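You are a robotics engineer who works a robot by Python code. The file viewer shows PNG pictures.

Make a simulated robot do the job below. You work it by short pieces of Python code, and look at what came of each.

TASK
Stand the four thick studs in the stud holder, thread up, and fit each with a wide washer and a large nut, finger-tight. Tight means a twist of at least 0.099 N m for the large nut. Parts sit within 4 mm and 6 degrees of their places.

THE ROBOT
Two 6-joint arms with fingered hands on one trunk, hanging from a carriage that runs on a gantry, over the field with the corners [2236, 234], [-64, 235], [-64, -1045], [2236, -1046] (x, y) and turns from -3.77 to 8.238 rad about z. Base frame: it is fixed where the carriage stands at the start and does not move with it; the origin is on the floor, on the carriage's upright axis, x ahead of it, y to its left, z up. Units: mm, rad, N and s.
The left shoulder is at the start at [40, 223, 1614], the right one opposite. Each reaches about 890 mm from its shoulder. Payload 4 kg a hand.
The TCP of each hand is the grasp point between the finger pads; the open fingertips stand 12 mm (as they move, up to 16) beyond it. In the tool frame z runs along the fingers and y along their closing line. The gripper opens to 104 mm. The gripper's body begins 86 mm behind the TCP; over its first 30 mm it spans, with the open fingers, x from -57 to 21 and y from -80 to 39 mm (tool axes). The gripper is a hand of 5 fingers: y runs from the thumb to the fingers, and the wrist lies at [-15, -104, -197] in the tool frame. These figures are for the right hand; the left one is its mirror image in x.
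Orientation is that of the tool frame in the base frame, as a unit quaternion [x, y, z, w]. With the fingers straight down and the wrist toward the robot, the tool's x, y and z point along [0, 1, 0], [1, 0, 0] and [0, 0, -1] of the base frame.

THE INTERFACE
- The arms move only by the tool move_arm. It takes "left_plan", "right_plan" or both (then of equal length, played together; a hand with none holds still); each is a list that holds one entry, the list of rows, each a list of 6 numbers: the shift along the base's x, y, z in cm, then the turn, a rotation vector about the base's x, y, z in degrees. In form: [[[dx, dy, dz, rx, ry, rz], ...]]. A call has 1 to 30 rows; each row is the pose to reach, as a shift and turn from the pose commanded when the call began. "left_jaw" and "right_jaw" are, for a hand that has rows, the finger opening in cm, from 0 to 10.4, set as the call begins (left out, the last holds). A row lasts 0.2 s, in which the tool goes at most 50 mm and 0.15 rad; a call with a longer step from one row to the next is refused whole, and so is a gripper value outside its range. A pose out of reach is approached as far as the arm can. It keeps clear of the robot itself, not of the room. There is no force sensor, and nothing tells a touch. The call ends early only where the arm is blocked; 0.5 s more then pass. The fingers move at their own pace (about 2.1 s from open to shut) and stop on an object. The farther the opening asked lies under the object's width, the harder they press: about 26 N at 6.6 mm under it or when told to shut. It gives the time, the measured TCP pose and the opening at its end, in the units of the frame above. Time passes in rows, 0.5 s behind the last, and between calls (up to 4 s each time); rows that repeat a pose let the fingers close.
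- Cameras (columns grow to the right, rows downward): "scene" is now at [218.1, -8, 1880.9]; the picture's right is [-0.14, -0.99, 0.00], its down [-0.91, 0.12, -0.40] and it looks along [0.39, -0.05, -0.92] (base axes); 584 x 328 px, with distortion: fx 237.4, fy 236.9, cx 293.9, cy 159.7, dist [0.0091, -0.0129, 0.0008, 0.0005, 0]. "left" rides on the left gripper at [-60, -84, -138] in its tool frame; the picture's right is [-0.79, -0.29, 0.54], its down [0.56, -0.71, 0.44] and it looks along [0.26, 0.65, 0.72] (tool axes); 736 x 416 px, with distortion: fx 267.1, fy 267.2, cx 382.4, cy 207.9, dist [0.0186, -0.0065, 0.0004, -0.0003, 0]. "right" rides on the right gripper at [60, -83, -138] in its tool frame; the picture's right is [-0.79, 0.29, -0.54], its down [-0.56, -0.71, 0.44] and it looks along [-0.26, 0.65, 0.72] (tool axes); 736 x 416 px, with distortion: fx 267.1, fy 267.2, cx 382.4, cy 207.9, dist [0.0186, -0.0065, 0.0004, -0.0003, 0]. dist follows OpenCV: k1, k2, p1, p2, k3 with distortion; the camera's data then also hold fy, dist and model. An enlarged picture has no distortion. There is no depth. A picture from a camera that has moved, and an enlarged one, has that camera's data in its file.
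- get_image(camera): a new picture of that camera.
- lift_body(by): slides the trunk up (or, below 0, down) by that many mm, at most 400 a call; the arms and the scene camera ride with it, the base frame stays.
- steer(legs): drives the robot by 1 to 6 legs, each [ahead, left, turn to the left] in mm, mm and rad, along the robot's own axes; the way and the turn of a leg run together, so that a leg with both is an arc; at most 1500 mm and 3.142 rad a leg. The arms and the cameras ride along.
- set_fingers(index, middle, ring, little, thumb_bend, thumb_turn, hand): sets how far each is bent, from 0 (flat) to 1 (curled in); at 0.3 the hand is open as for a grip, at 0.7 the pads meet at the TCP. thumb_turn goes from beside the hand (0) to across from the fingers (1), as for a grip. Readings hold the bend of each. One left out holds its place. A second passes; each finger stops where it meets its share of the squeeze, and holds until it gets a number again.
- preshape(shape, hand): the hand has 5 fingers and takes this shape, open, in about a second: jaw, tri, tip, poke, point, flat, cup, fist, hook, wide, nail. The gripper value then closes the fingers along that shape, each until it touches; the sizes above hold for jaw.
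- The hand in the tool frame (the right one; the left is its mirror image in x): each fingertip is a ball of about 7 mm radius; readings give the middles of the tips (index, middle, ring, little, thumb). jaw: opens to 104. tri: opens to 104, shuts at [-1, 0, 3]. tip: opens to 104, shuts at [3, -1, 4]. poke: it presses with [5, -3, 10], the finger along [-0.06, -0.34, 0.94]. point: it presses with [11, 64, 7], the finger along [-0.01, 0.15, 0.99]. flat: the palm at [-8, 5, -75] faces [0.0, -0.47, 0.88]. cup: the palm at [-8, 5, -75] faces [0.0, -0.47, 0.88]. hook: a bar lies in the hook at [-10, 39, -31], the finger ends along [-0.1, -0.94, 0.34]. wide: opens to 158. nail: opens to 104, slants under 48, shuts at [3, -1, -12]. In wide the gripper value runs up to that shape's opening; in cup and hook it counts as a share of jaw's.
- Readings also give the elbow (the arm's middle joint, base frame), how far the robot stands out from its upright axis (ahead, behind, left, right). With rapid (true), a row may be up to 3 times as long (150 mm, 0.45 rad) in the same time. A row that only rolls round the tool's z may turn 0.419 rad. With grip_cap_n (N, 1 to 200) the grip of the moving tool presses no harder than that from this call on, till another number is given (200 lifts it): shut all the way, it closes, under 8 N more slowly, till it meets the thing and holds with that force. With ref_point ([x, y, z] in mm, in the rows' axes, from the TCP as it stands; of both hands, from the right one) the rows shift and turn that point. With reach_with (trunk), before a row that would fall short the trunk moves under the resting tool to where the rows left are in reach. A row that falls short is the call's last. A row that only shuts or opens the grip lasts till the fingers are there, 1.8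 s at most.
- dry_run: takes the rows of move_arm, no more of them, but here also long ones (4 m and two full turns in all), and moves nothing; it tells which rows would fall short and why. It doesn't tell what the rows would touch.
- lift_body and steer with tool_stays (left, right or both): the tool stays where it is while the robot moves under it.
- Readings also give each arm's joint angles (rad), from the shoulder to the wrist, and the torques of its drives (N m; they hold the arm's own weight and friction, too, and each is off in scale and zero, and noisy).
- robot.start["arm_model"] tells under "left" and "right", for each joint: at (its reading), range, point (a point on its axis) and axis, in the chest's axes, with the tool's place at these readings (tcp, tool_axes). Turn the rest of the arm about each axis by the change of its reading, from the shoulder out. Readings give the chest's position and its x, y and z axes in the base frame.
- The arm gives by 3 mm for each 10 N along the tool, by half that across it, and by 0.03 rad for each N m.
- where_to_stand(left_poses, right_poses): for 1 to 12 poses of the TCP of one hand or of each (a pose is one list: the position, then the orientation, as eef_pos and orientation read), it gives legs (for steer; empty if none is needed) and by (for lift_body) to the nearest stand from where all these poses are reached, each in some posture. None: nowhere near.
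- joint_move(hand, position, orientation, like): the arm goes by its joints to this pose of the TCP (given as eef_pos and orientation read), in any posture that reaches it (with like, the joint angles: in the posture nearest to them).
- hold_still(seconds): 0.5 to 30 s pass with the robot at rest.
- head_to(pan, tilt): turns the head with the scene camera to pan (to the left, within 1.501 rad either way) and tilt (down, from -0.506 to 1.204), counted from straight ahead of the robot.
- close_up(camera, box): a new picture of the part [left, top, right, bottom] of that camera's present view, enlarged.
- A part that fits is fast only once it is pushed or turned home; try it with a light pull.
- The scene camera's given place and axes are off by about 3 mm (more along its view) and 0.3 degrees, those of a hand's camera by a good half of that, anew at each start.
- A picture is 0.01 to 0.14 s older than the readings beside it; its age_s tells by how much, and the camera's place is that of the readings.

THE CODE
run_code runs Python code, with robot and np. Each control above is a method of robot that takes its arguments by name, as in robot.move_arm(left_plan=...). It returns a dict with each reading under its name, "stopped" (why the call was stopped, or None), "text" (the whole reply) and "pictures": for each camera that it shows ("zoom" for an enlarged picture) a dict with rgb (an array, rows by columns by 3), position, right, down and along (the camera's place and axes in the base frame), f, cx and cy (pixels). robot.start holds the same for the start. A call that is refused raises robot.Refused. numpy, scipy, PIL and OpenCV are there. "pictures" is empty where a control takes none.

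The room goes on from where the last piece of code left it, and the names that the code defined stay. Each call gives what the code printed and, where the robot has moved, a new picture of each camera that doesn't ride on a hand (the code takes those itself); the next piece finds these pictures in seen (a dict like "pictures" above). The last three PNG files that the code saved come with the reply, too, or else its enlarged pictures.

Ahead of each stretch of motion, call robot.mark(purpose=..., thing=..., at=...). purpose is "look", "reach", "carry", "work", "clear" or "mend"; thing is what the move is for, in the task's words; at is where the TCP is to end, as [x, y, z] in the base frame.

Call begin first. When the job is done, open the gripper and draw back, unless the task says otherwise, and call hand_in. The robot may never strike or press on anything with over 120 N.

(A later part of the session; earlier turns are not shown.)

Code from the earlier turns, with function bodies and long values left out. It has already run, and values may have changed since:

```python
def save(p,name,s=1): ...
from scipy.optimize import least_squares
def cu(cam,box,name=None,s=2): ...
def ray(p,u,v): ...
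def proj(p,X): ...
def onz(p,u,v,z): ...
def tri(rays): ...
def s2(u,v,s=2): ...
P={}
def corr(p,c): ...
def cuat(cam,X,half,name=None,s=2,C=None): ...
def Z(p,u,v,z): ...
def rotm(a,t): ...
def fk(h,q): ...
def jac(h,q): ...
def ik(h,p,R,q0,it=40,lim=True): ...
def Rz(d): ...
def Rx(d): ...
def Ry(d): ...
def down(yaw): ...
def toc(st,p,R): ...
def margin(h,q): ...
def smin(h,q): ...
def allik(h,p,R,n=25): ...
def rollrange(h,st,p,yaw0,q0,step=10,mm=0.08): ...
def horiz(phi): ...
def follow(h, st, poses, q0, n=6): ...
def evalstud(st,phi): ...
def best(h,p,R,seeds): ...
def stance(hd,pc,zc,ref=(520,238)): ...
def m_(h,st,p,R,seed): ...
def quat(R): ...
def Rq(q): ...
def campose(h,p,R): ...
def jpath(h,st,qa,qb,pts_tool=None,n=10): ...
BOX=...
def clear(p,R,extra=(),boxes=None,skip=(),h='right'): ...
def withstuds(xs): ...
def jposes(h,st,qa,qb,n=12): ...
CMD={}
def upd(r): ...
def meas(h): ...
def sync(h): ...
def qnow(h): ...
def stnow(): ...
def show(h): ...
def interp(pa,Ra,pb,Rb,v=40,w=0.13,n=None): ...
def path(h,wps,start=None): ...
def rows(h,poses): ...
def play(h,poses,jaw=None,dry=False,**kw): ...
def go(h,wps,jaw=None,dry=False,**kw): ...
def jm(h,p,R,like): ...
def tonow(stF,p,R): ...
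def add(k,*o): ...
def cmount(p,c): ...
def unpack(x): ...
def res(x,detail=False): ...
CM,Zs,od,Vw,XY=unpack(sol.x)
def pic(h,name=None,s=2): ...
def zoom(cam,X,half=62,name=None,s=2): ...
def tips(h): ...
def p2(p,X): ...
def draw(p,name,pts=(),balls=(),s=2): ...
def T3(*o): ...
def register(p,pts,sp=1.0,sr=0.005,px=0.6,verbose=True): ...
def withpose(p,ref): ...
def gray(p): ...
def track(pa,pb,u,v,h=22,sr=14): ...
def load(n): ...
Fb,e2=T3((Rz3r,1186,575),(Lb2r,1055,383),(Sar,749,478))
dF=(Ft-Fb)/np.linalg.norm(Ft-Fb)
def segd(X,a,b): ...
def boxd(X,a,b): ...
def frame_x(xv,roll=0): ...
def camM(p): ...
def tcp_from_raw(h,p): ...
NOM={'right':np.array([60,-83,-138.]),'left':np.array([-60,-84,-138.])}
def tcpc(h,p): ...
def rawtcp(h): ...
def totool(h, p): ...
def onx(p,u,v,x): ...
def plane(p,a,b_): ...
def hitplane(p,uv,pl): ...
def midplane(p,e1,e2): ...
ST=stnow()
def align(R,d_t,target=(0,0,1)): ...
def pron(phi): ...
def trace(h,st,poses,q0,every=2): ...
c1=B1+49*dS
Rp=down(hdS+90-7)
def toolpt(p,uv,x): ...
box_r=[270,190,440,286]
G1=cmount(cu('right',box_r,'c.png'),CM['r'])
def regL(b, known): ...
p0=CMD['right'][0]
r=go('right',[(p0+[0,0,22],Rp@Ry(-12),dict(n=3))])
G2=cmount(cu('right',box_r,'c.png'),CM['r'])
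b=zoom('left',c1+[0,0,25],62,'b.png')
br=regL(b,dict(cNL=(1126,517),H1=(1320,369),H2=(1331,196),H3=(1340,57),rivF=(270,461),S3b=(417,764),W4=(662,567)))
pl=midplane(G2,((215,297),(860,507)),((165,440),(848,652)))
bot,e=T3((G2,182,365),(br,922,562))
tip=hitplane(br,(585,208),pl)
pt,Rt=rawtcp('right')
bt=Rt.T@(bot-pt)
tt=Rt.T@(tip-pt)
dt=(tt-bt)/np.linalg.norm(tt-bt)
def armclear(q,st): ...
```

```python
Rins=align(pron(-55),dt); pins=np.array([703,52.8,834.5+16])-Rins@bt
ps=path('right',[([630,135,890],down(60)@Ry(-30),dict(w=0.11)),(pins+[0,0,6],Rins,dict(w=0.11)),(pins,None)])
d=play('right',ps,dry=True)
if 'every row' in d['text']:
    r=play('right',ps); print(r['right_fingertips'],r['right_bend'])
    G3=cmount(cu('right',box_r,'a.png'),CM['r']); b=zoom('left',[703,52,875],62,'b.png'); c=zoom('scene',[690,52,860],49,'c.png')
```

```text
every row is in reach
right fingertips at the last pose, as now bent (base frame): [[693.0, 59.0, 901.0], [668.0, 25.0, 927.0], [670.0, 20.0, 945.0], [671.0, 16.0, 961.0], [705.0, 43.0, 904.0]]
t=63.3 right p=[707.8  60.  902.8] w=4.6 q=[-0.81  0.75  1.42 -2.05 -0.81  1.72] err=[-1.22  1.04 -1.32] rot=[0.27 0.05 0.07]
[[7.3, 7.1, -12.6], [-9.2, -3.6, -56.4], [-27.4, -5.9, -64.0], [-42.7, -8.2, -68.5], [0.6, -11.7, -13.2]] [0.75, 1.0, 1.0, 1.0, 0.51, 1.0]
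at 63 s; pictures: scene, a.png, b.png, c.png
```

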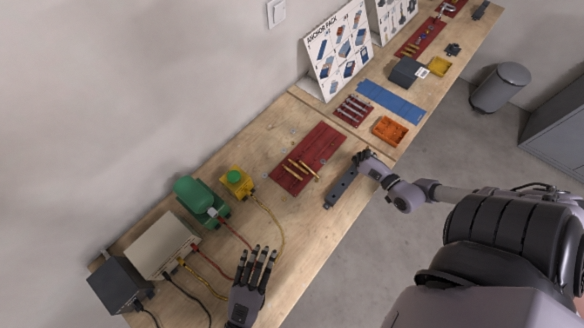

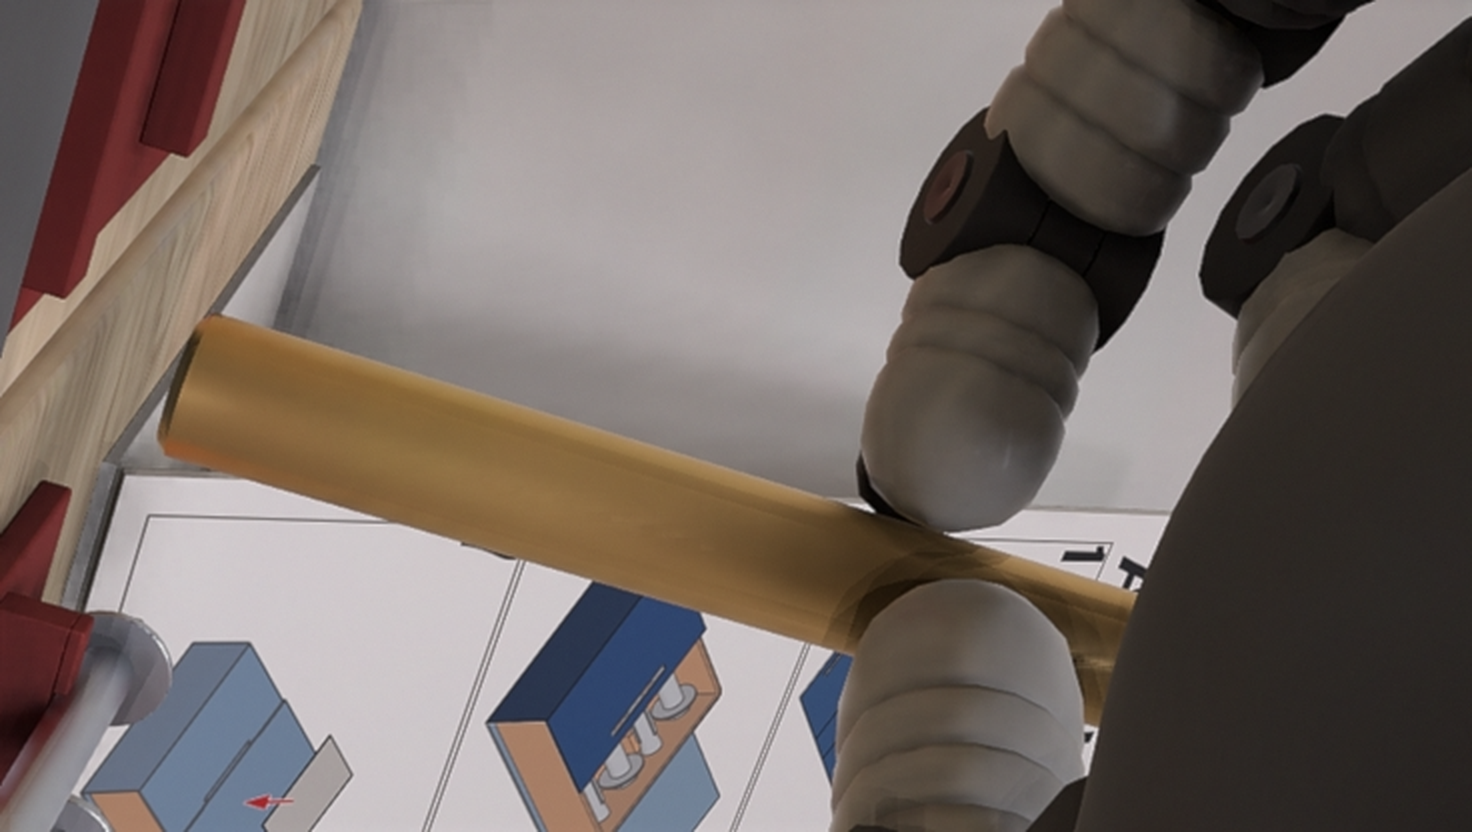

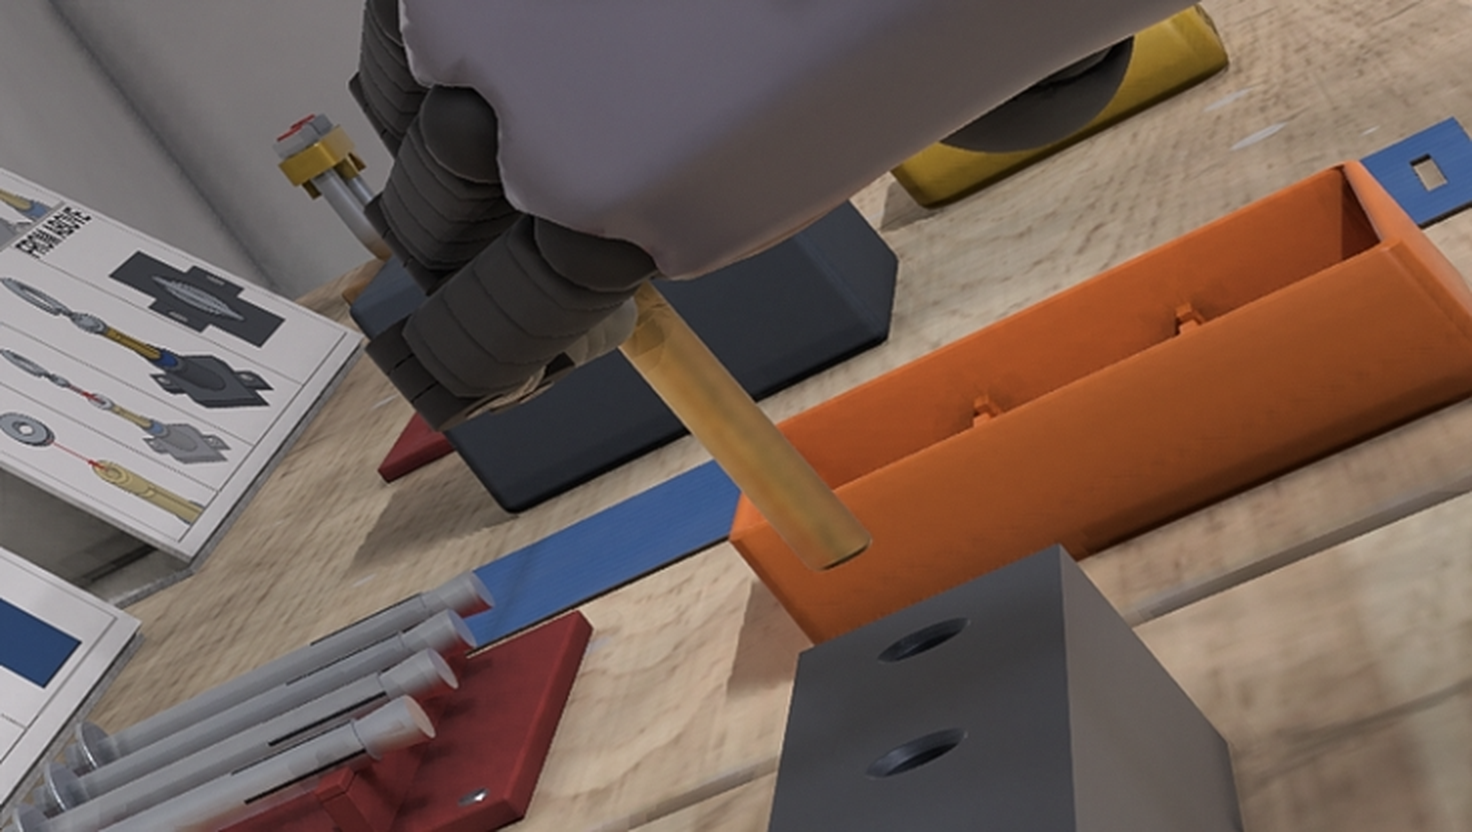

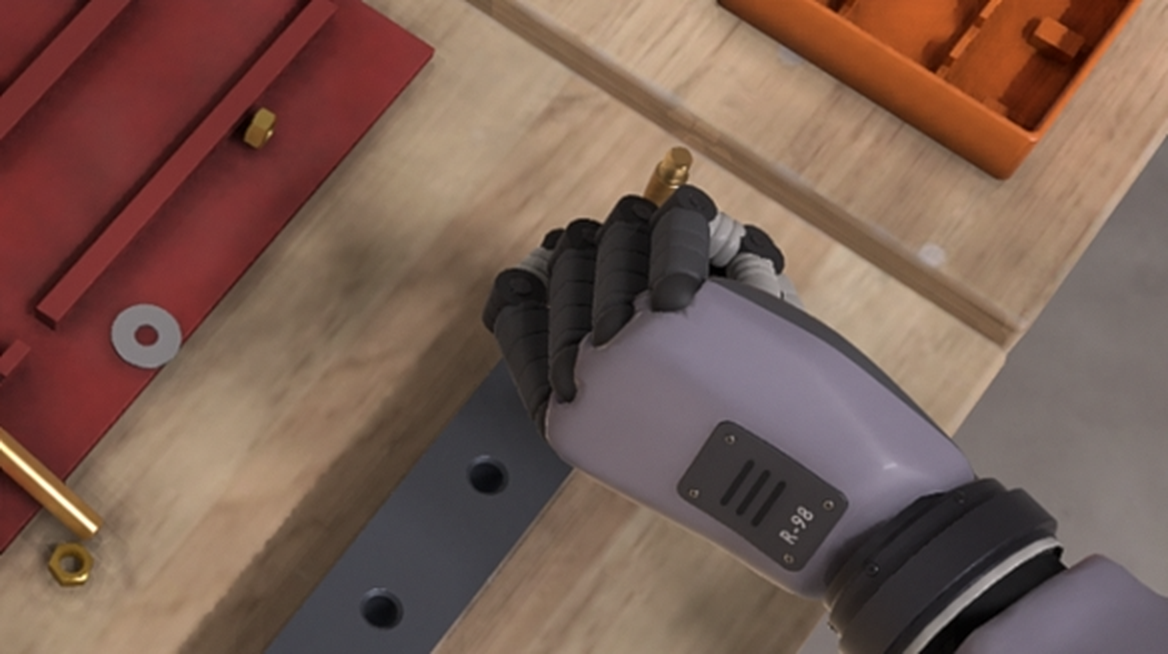

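```python
a=zoom('right',[703,52.8,856],85,'a.png')
print(p2(a,[P['H4'],P['cFR'],P['cFL'],P['H3']]),p2(b,[P['H4'],P['H3'],P['cFR'],P['cFL']]))
```

```text
[[ 409.61  316.79]
 [ 188.85  804.18]
 [ 433.08  503.32]
 [ 649.75 -600.97]] [[ 914.21  642.66]
 [ 906.65  755.83]
 [1049.21  546.35]
 [ 792.02  655.06]]
at 63 s; pictures: a.png
```

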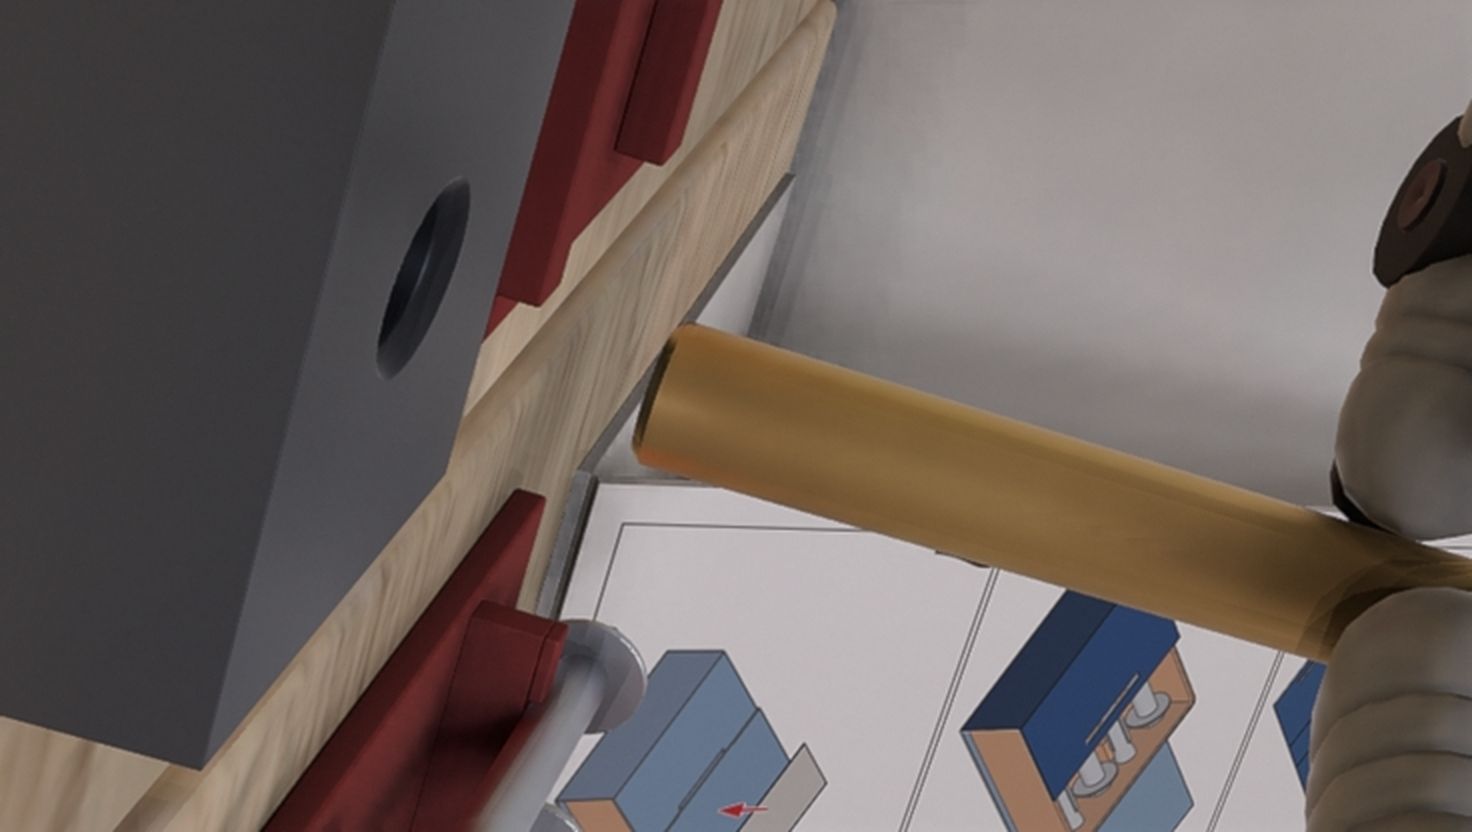

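```python
from scipy.ndimage import map_coordinates, gaussian_filter
def edgefit(p,a,b_,w=4,n=30):
    im=gaussian_filter(p['rgb'].astype(float),(0.7,0.7,0)); a=np.array(s2(*a)); b_=np.array(s2(*b_)); t=(b_-a)/np.linalg.norm(b_-a); nn=np.array([-t[1],t[0]]); ss=np.arange(-w,w+.01,0.2); S_=[];O=[]
    for s in np.linspace(0.05,0.95,n):
        c=a+(b_-a)*s; xy=c+ss[:,None]*nn
        pr=np.stack([map_coordinates(im[:,:,k],[xy[:,1],xy[:,0]],order=3,prefilter=False,mode='nearest') for k in range(3)],1)
        g=np.linalg.norm(np.gradient(pr,axis=0),axis=1); S_.append(s);O.append(ss[g.argmax()])
    S_=np.array(S_);O=np.array(O)
    k=least_squares(lambda k:k[0]+k[1]*S_-O,[np.median(O),0],loss='cauchy',f_scale=0.3).x
    return tuple((a+nn*k[0]+0.5)*2-0.5),tuple((b_+nn*(k[0]+k[1])+0.5)*2-0.5)
def axis2(pa,ea,pb,eb):
    A_=midplane(pa,*[edgefit(pa,*e) for e in ea]); B_=midplane(pb,*[edgefit(pb,*e) for e in eb])
    d=np.cross(A_[1],B_[1]); d/=np.linalg.norm(d); d*=np.sign(d[2])
    X=np.linalg.solve(np.array([A_[1],B_[1],[0,0,1]]),[A_[0]@A_[1],B_[0]@B_[1],850])
    return X,d
ar=register(a,dict(H4=(423,278),cFR=(205,770),cFL=(447,470)),sp=2,sr=0.002)
br=register(b,dict(H4=(923,639),H3=(916,753),cFR=(1058,544),cFL=(800,653)),sp=2,sr=0.002)
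X,d=axis2(ar,[((692,323),(1310,511)),((645,463),(1320,660))],br,[((665,301),(871,541)),((622,349),(815,568))])
bot,e=T3((ar,655,388),(br,843,553)); print(X,d,np.degrees(np.arccos(d[2])),bot,e)
cr=register(c,dict(H3=(487,474),H2=(381,608),W4=(146,335),N2=(70,563),pFR=(435,51)),sp=2); print('tip',Z(cr,680,158,bot[2]+100),bot+d*100)
```

```text
reg [ 3.1   1.04 -0.61  0.08  0.1  -0.14] res px [ 0.8  0.1 -0.6 -0.6 -0.2  0.7]
reg [-0.2   0.94  0.02  0.01 -0.01  0.02] res px [-0.1  0.5 -0.  -0.  -0.  -0.2  0.1 -0.2]
[706.59  54.73 850.  ] [0.   0.03 1.  ] 1.747901197983861 [706.39  54.39 849.98] [0.08844518937219624, 0.08844518937228055]
reg [ 1.46 -0.47 -1.15  0.06 -0.09  0.07] res px [-0.   0.5  0.   0.4 -0.1  0.1  0.8 -1.  -0.6 -0. ]
tip [704.95  56.76 949.98] [706.79  57.41 949.93]
at 63 s; pictures: none, as the robot has not moved
```

```python
def correct(h,bot,d,target):
    p,R=CMD[h]; A_=align(np.eye(3),d); return np.array(target)+A_@(p-bot),A_@R
pt_,Rt_=correct('right',np.array([706.5,54.6,850]),d,[702.95,52.83,837.5])
r=go('right',[(pt_,Rt_,dict(n=3))])
a=zoom('right',[703,52.8,850],75,'a.png'); b=zoom('left',[703,52,855],62,'b.png')
```

```text
t=64.3 right p=[703.7  56.3 890.4] w=4.6 q=[-0.78  0.7   1.37 -2.13 -0.83  1.77] err=[-1.55  0.74 -1.34] rot=[-0.25  0.16 -0.11]
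at 64 s; pictures: scene, a.png, b.png
```

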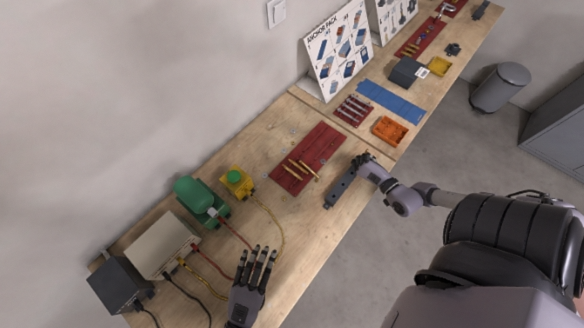

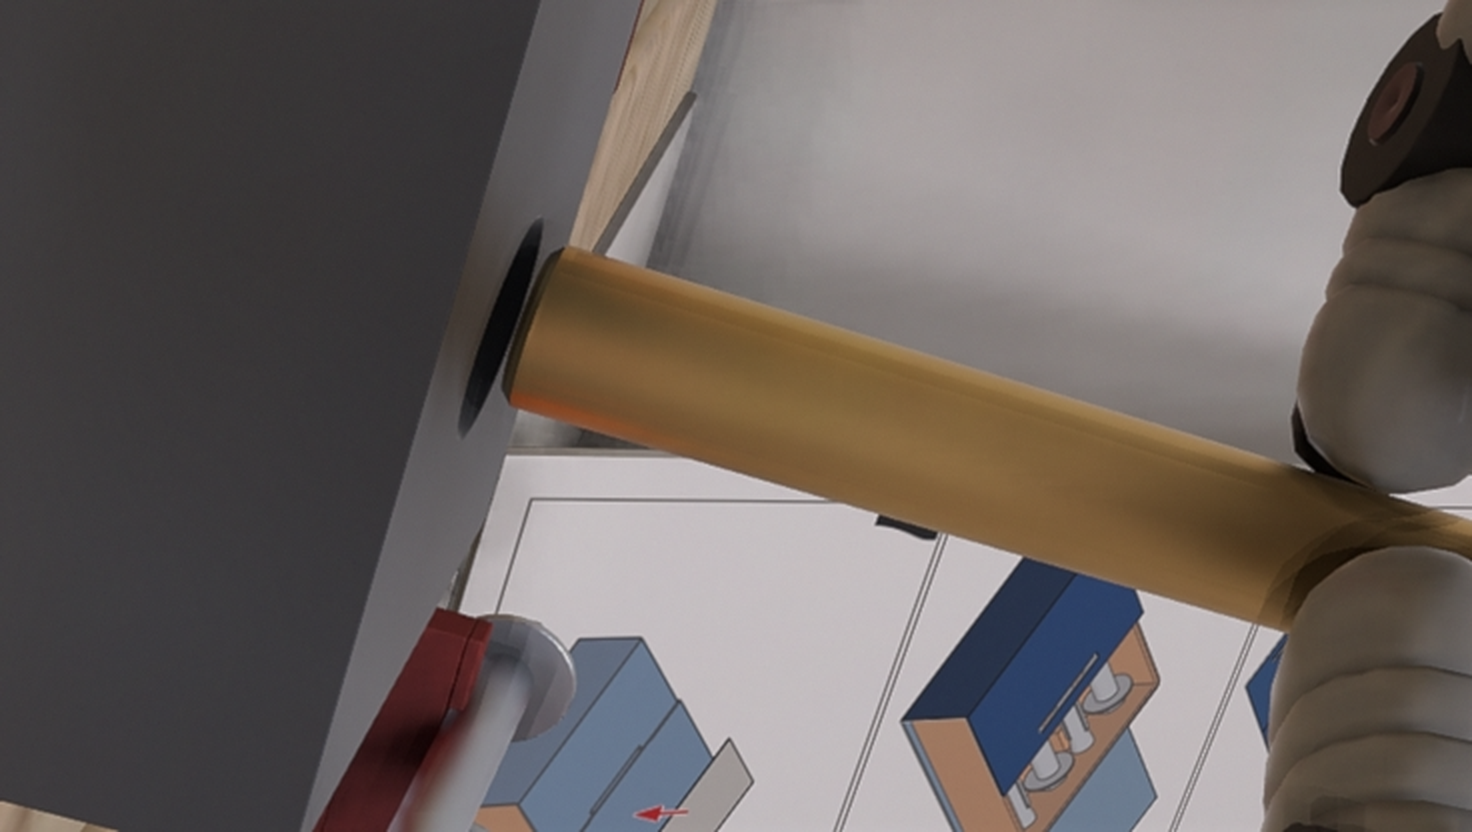

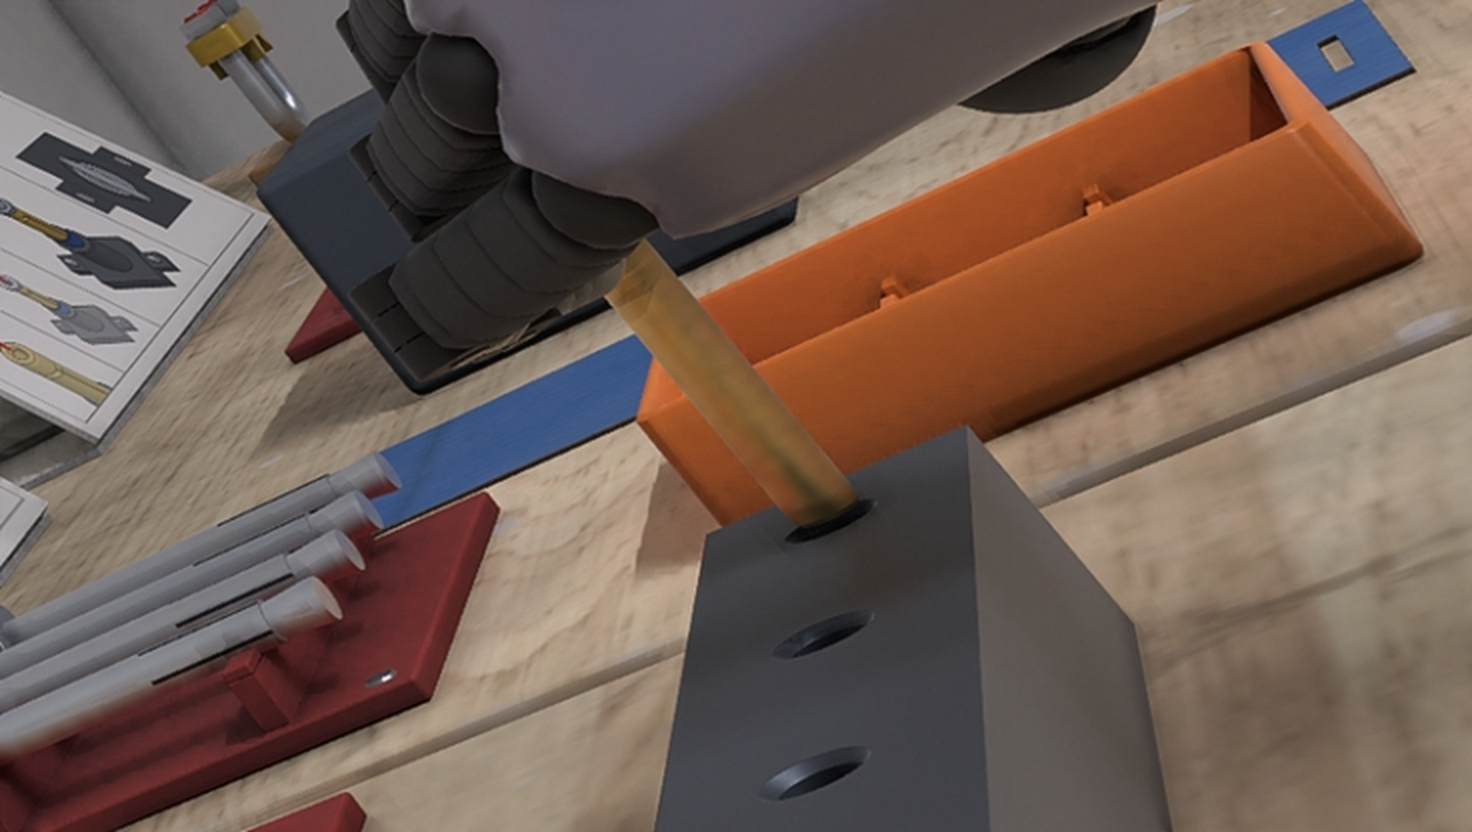

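```python
p0=CMD['right'][0]+[0.7,0.5,0]
r=go('right',[(p0-[0,0,6],None,dict(n=2)),(p0-[0,0,26],None,dict(n=3))]); print(r['right_fingertips'])
a=zoom('right',[703,52.8,850],85,'a.png'); b=zoom('left',[703,52,855],62,'b.png')
```

```text
t=65.6 right p=[704.4  56.9 864.5] w=4.6 q=[-0.7   0.65  1.26 -2.25 -0.83  1.84] err=[-1.55  0.84 -1.24] rot=[-0.34  0.14 -0.17]
[[7.3, 7.1, -12.6], [-9.2, -3.6, -56.4], [-27.4, -5.9, -64.0], [-42.7, -8.2, -68.5], [0.6, -11.7, -13.2]]
at 66 s; pictures: scene, a.png, b.png
```

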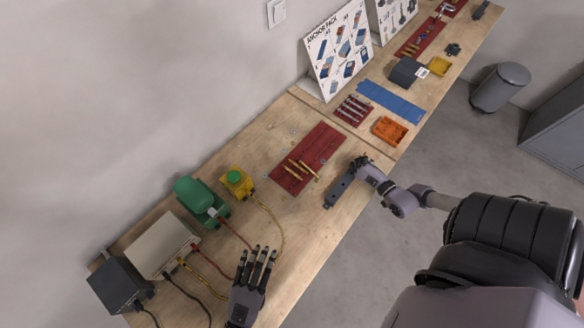

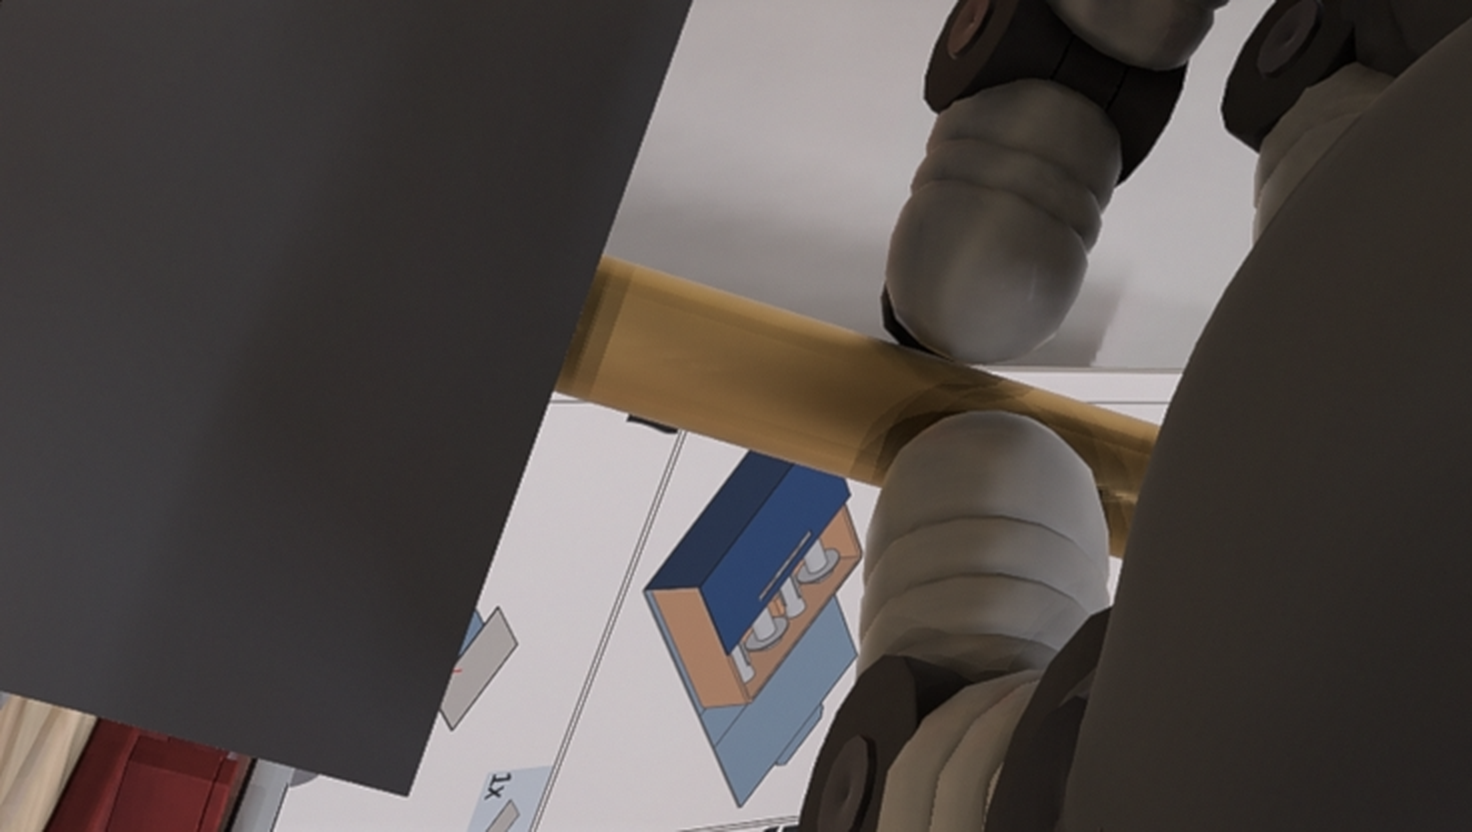

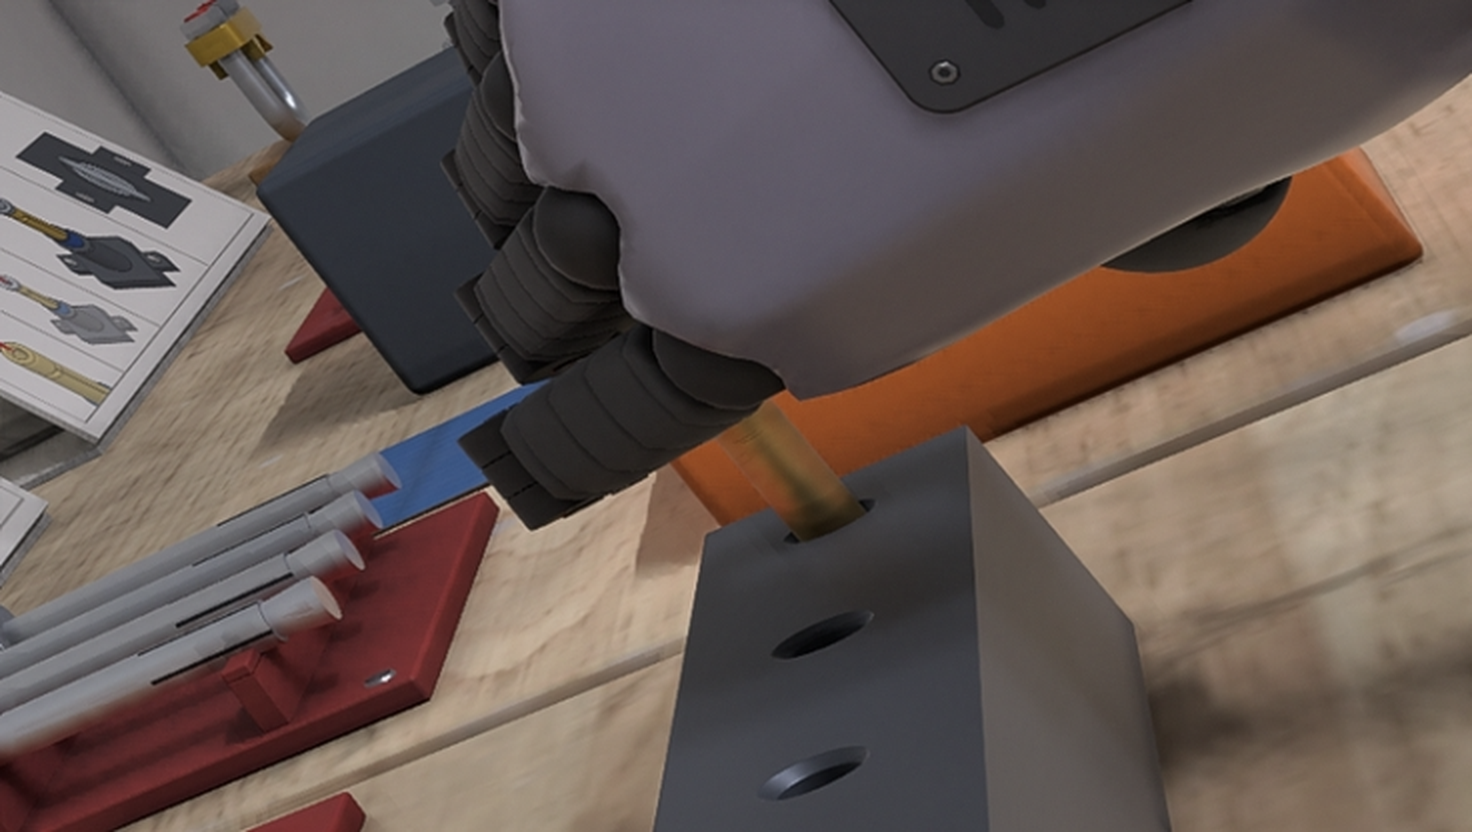

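```python
p0,R0_=CMD['right']
r=go('right',[(p0-[0,0,5],None,dict(n=1))])
robot.mark(purpose='clear',thing='thick stud',at=[675,32,880])
back=-R0_[:,2].copy(); back[2]=0; back/=np.linalg.norm(back)
p0=CMD['right'][0]
r=go('right',[(p0,None,dict(n=2)),(p0+back*14+[0,0,3],None,dict(n=1)),(p0+back*38+[0,0,22],None,dict(n=2))],jaw=24)
b=zoom('left',[703,52,868],62,'b.png'); a=zoom('right',[703,52.8,868],130,'a.png')
```

```text
t=66.1 right p=[705.1  55.6 859.9] w=4.6 q=[-0.69  0.64  1.23 -2.27 -0.83  1.86] err=[-0.85 -0.46 -0.84] rot=[-0.25  0.16 -0.11]
t=68.6 right p=[675.1  35.3 881.4] w=25.0 q=[-0.8   0.63  1.39 -2.19 -0.85  1.74] err=[-0.27  1.8  -1.34] rot=[-0.07 -0.12 -0.06]
at 69 s; pictures: scene, b.png, a.png
```

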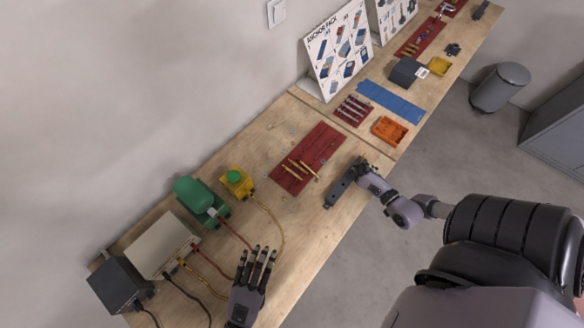

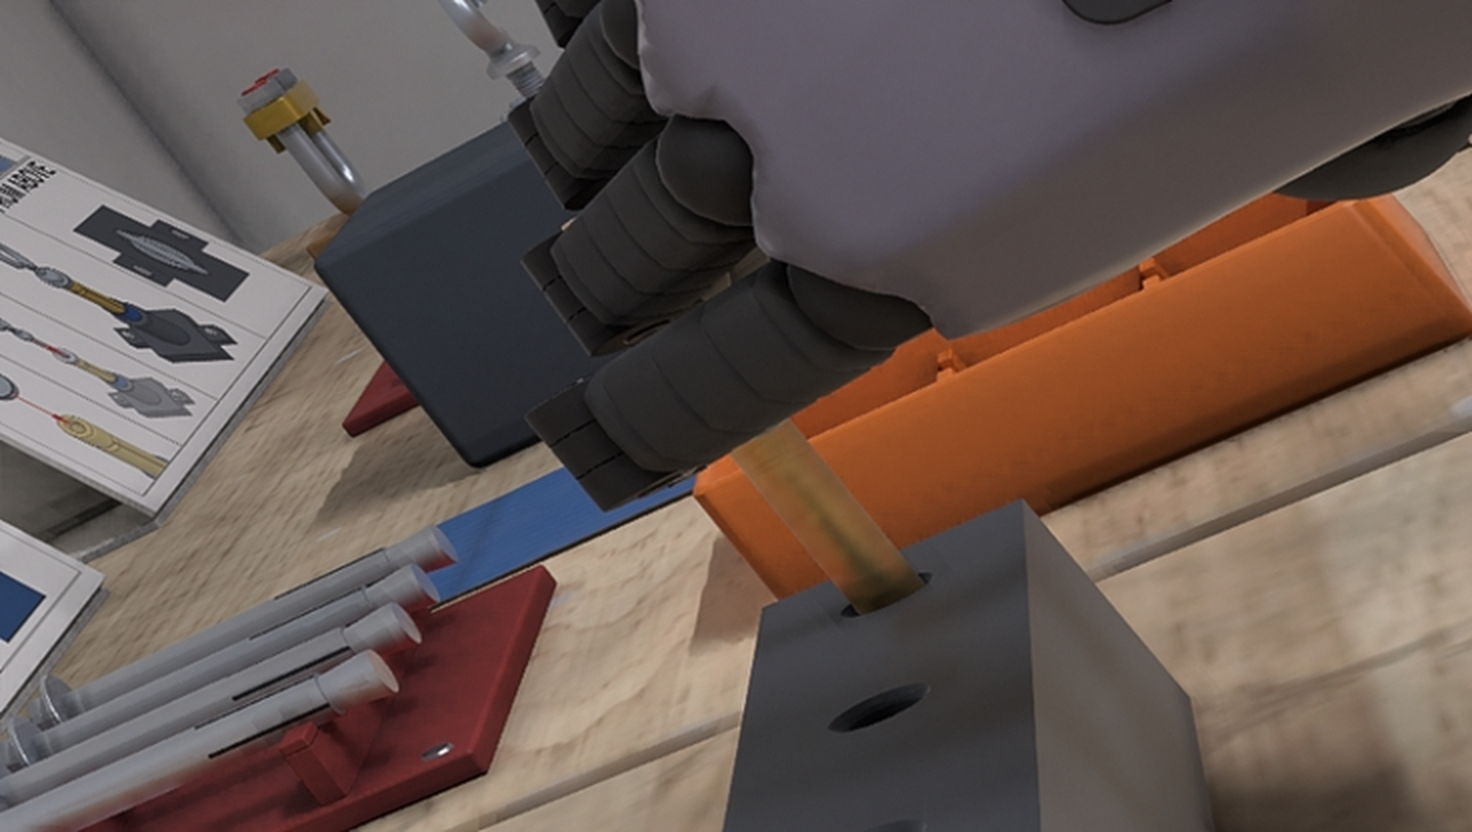

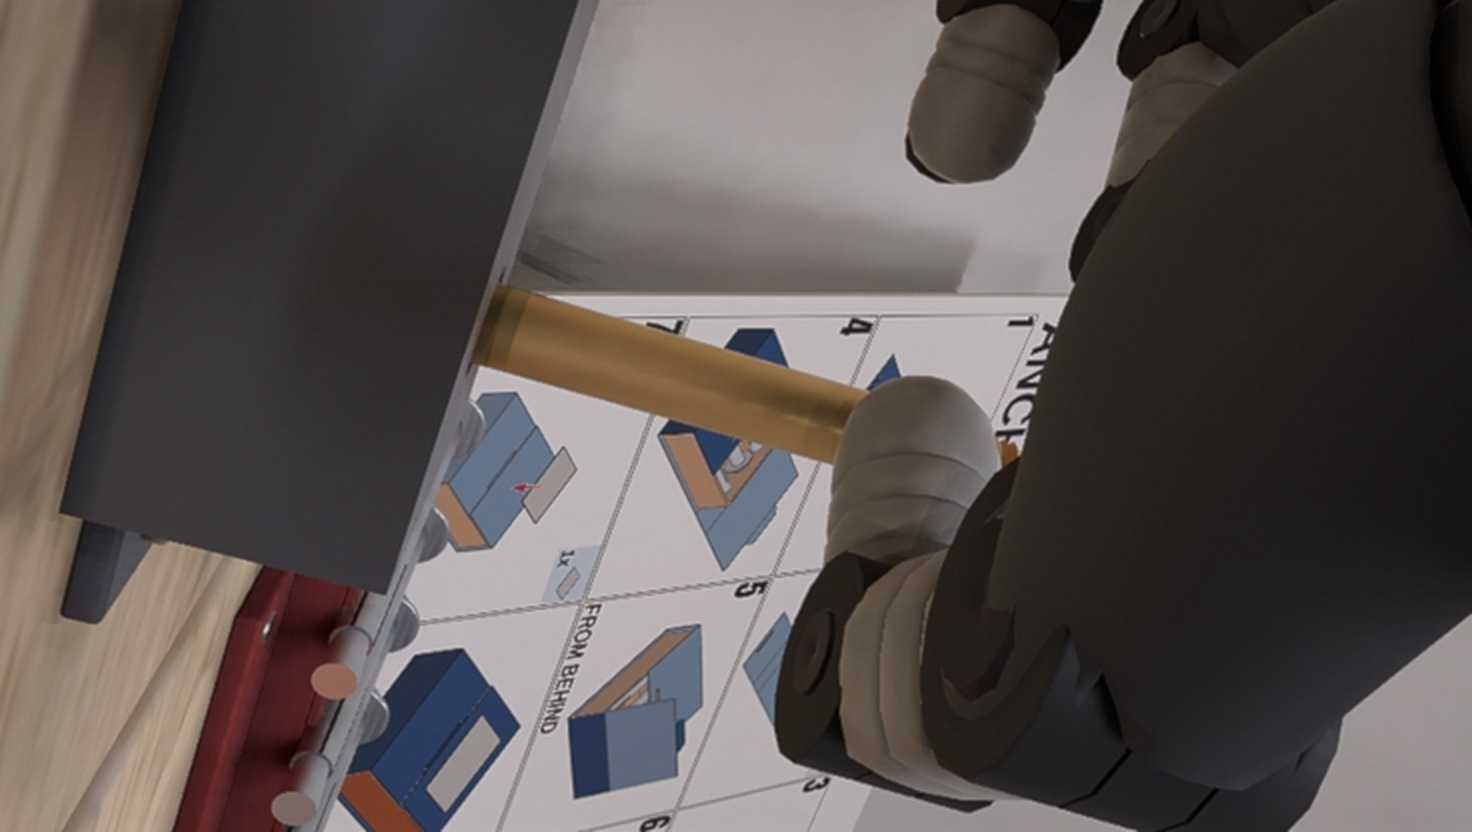

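```python
def fingers(w):
    g=(w-20)/2
    ib=np.array([7.4,15.6+g,-12.3]); tb=np.array([0.3,-18.2-g,-13.3])
    L=[('iball',ib,7.5),('ishaft',ib+[0.5,8,-2.2],8),('iDIP',ib+[1,15,-4.5],8.7),('tball',tb,7.7),('tshaft',tb+[0,-11,-3],8.5),('tIP',tb+[0,-22.5,-6],9.3)]
    for dx in(-4,4):
        L+=[('inail',ib+[dx,-4.5,9],2),('inail2',ib+[dx,3,8],2),('tnail',tb+[dx,4.5,9],2),('tnail2',tb+[dx,-3,8.5],2)]
    return L
def rackclear(p,R,w,studs):
    out={}
    for nm,c_,r_ in fingers(w):
        X=p+R@c_
        ds={'plate':X[2]-803.3-r_,'railN':boxd(X,[447,200,790],[593,206.3,817.5])-r_,'railF':boxd(X,[447,258,790],[593,264,817.5])-r_}
        for k,(a_,b_) in studs.items(): ds[k]=segd(X,np.array(a_),np.array(b_))-5-r_
        for k,v in ds.items():
            if v<out.get(k,(99,))[0]: out[k]=(round(float(v),1),nm)
    return out
PIN=np.array([3.8,-1.5,-8.0])
def gripR(dirb,roll,pitch=8,skew=7):
    # dirb: world direction toward the plain end; it gets the tool direction x turned by skew and pitch
    F=frame_x(np.array(dirb,float),roll)
    return F@(Rz(-skew)@Ry(-pitch)).T
S3seg=([538,183,820],[537.8,282.5,820]); S2seg=([503,183,820],[503,282.5,820])
for s in (52,58,64,70,76):
    for roll in (0,-12,-24,-36):
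        R=gripR(-dF,roll); p=Fb+dF*s-R@PIN
        print(s,roll,R[:,1].round(2),rackclear(p,R,16,{'S3':S3seg,'S2':S2seg}))
print(R.T@-dF)
```

```text
52 0 [-1.    0.07  0.03] {'plate': (9.5, 'inail'), 'railN': (-1.1, 'tnail'), 'railF': (54.8, 'tnail'), 'S3': (-7.1, 'iball'), 'S2': (11.0, 'iDIP')}
52 -12 [-0.98  0.    0.22] {'plate': (8.4, 'tnail2'), 'railN': (-2.0, 'tnail'), 'railF': (54.1, 'tnail'), 'S3': (-6.4, 'inail2'), 'S2': (15.9, 'iDIP')}
52 -24 [-0.91 -0.06  0.41] {'plate': (3.8, 'tIP'), 'railN': (-6.4, 'tIP'), 'railF': (50.9, 'tIP'), 'S3': (-3.5, 'inail2'), 'S2': (21.8, 'iDIP')}
52 -36 [-0.81 -0.12  0.58] {'plate': (-3.7, 'tIP'), 'railN': (-9.3, 'tIP'), 'railF': (48.3, 'tIP'), 'S3': (0.2, 'inail2'), 'S2': (28.3, 'iDIP')}
58 0 [-1.    0.07  0.03] {'plate': (11.6, 'inail'), 'railN': (-1.0, 'inail'), 'railF': (49.2, 'tnail'), 'S3': (-6.7, 'inail2'), 'S2': (11.6, 'iDIP')}
58 -12 [-0.98  0.    0.22] {'plate': (10.4, 'tnail2'), 'railN': (-1.7, 'tnail'), 'railF': (48.5, 'tnail'), 'S3': (-5.0, 'inail2'), 'S2': (16.7, 'iDIP')}
58 -24 [-0.91 -0.06  0.41] {'plate': (5.8, 'tIP'), 'railN': (-7.5, 'tIP'), 'railF': (45.3, 'tIP'), 'S3': (-1.5, 'inail2'), 'S2': (22.8, 'iDIP')}
58 -36 [-0.81 -0.12  0.58] {'plate': (-1.7, 'tIP'), 'railN': (-9.3, 'tIP'), 'railF': (42.7, 'tIP'), 'S3': (0.9, 'inail'), 'S2': (29.3, 'iDIP')}
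64 0 [-1.    0.07  0.03] {'plate': (13.6, 'inail'), 'railN': (-0.5, 'inail'), 'railF': (43.8, 'tnail'), 'S3': (-6.1, 'inail2'), 'S2': (12.4, 'iDIP')}
64 -12 [-0.98  0.    0.22] {'plate': (12.5, 'tnail2'), 'railN': (-1.7, 'tnail2'), 'railF': (42.9, 'tnail'), 'S3': (-3.0, 'inail2'), 'S2': (17.7, 'iDIP')}
64 -24 [-0.91 -0.06  0.41] {'plate': (7.9, 'tIP'), 'railN': (-5.0, 'tIP'), 'railF': (39.8, 'tIP'), 'S3': (0.1, 'inail'), 'S2': (23.9, 'iDIP')}
64 -36 [-0.81 -0.12  0.58] {'plate': (0.4, 'tIP'), 'railN': (-4.1, 'tshaft'), 'railF': (37.0, 'tIP'), 'S3': (1.9, 'inail'), 'S2': (30.4, 'iDIP')}
70 0 [-1.    0.07  0.03] {'plate': (15.7, 'inail'), 'railN': (1.5, 'inail'), 'railF': (38.5, 'tnail'), 'S3': (-4.6, 'inail2'), 'S2': (13.2, 'iDIP')}
70 -12 [-0.98  0.    0.22] {'plate': (14.5, 'tnail2'), 'railN': (3.1, 'tnail2'), 'railF': (37.5, 'tnail2'), 'S3': (-1.0, 'inail2'), 'S2': (18.8, 'iDIP')}
70 -24 [-0.91 -0.06  0.41] {'plate': (9.9, 'tIP'), 'railN': (0.5, 'tIP'), 'railF': (34.3, 'tIP'), 'S3': (1.1, 'inail'), 'S2': (25.1, 'iDIP')}
70 -36 [-0.81 -0.12  0.58] {'plate': (2.4, 'tIP'), 'railN': (1.7, 'tshaft'), 'railF': (31.4, 'tIP'), 'S3': (3.2, 'inail'), 'S2': (31.2, 'inail2')}
76 0 [-1.    0.07  0.03] {'plate': (17.7, 'inail'), 'railN': (5.1, 'inail'), 'railF': (33.4, 'tnail'), 'S3': (-2.6, 'inail2'), 'S2': (14.3, 'iDIP')}
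76 -12 [-0.98  0.    0.22] {'plate': (16.6, 'tnail2'), 'railN': (6.6, 'inail'), 'railF': (32.2, 'tnail2'), 'S3': (0.7, 'inail'), 'S2': (20.0, 'iDIP')}
76 -24 [-0.91 -0.06  0.41] {'plate': (12.0, 'tIP'), 'railN': (6.4, 'tIP'), 'railF': (29.0, 'tIP'), 'S3': (2.5, 'inail'), 'S2': (26.3, 'iDIP')}
76 -36 [-0.81 -0.12  0.58] {'plate': (4.5, 'tIP'), 'railN': (7.3, 'tIP'), 'railF': (25.8, 'tIP'), 'S3': (4.8, 'inail'), 'S2': (31.7, 'inail2')}
[ 0.98 -0.12  0.14]
at 69 s; pictures: none, as the robot has not moved
```

```python
Rg=gripR(-dF,-20,pitch=12,skew=8); pg=Fb+dF*77-Rg@PIN; print(pg,rackclear(pg,Rg,16,{'S3':S3seg}))
ps=path('right',[([640,75,925],down(55)@Ry(-40),dict(w=0.145)),([600,170,905],down(120)@Ry(-10),dict(w=0.145)),(pg-Rg[:,2]*40,Rg,dict(w=0.145)),(pg-Rg[:,2]*22,None)])
print(len(ps),trace('right',ST,ps,qnow('right'),0),min(clear(p,R,boxes=withstuds([703])) for p,R in ps[:-2]))
q=trace('right',ST,ps,qnow('right'),0)[3]; print(ik('right',*toc(ST,pg,Rg),q))
d=play('right',ps,dry=True)
if 'every row' in d['text']:
    robot.mark(purpose='mend',thing='thick stud',at=pg.round().tolist())
    r=play('right',ps,jaw=16); print(r['right_fingertips'])
    cS=Fb+dF*77
    a=zoom('right',cS+[0,-10,0],105,'a.png'); b=zoom('left',cS+[0,-10,5],62,'b.png'); c=zoom('scene',cS,49,'c.png')
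```

```text
[551.09 221.94 822.69] {'plate': (14.9, 'tnail2'), 'railN': (8.1, 'tIP'), 'railF': (29.6, 'tIP'), 'S3': (2.5, 'inail')}
27 (0.33, np.float64(0.151), np.float64(0.3), array([ 0.38,  0.58,  0.84,  1.5 , -1.67, -2.05])) (33.1, 'stud703', (np.float64(0.0), np.float64(-13.0), np.float64(-13.0)))
(array([ 0.47,  0.54,  0.66,  1.43, -1.65, -2.16]), True)
every row is in reach
right fingertips at the last pose, as now bent (base frame): [[544.0, 211.0, 859.0], [578.0, 226.0, 886.0], [584.0, 241.0, 895.0], [588.0, 256.0, 902.0], [581.0, 219.0, 848.0]]
t=74.5 right p=[557.2 221.5 842. ] w=15.0 q=[ 0.39  0.58  0.82  1.49 -1.67 -2.06] err=[-1.36  1.82 -1.26] rot=[-0.2   0.16 -0.04]
[[7.4, 14.8, -12.0], [-9.4, -4.0, -46.6], [-26.2, -7.3, -54.9], [-41.9, -9.1, -62.3], [0.4, -16.3, -13.3]]
at 74 s; pictures: scene, a.png, b.png, c.png
```

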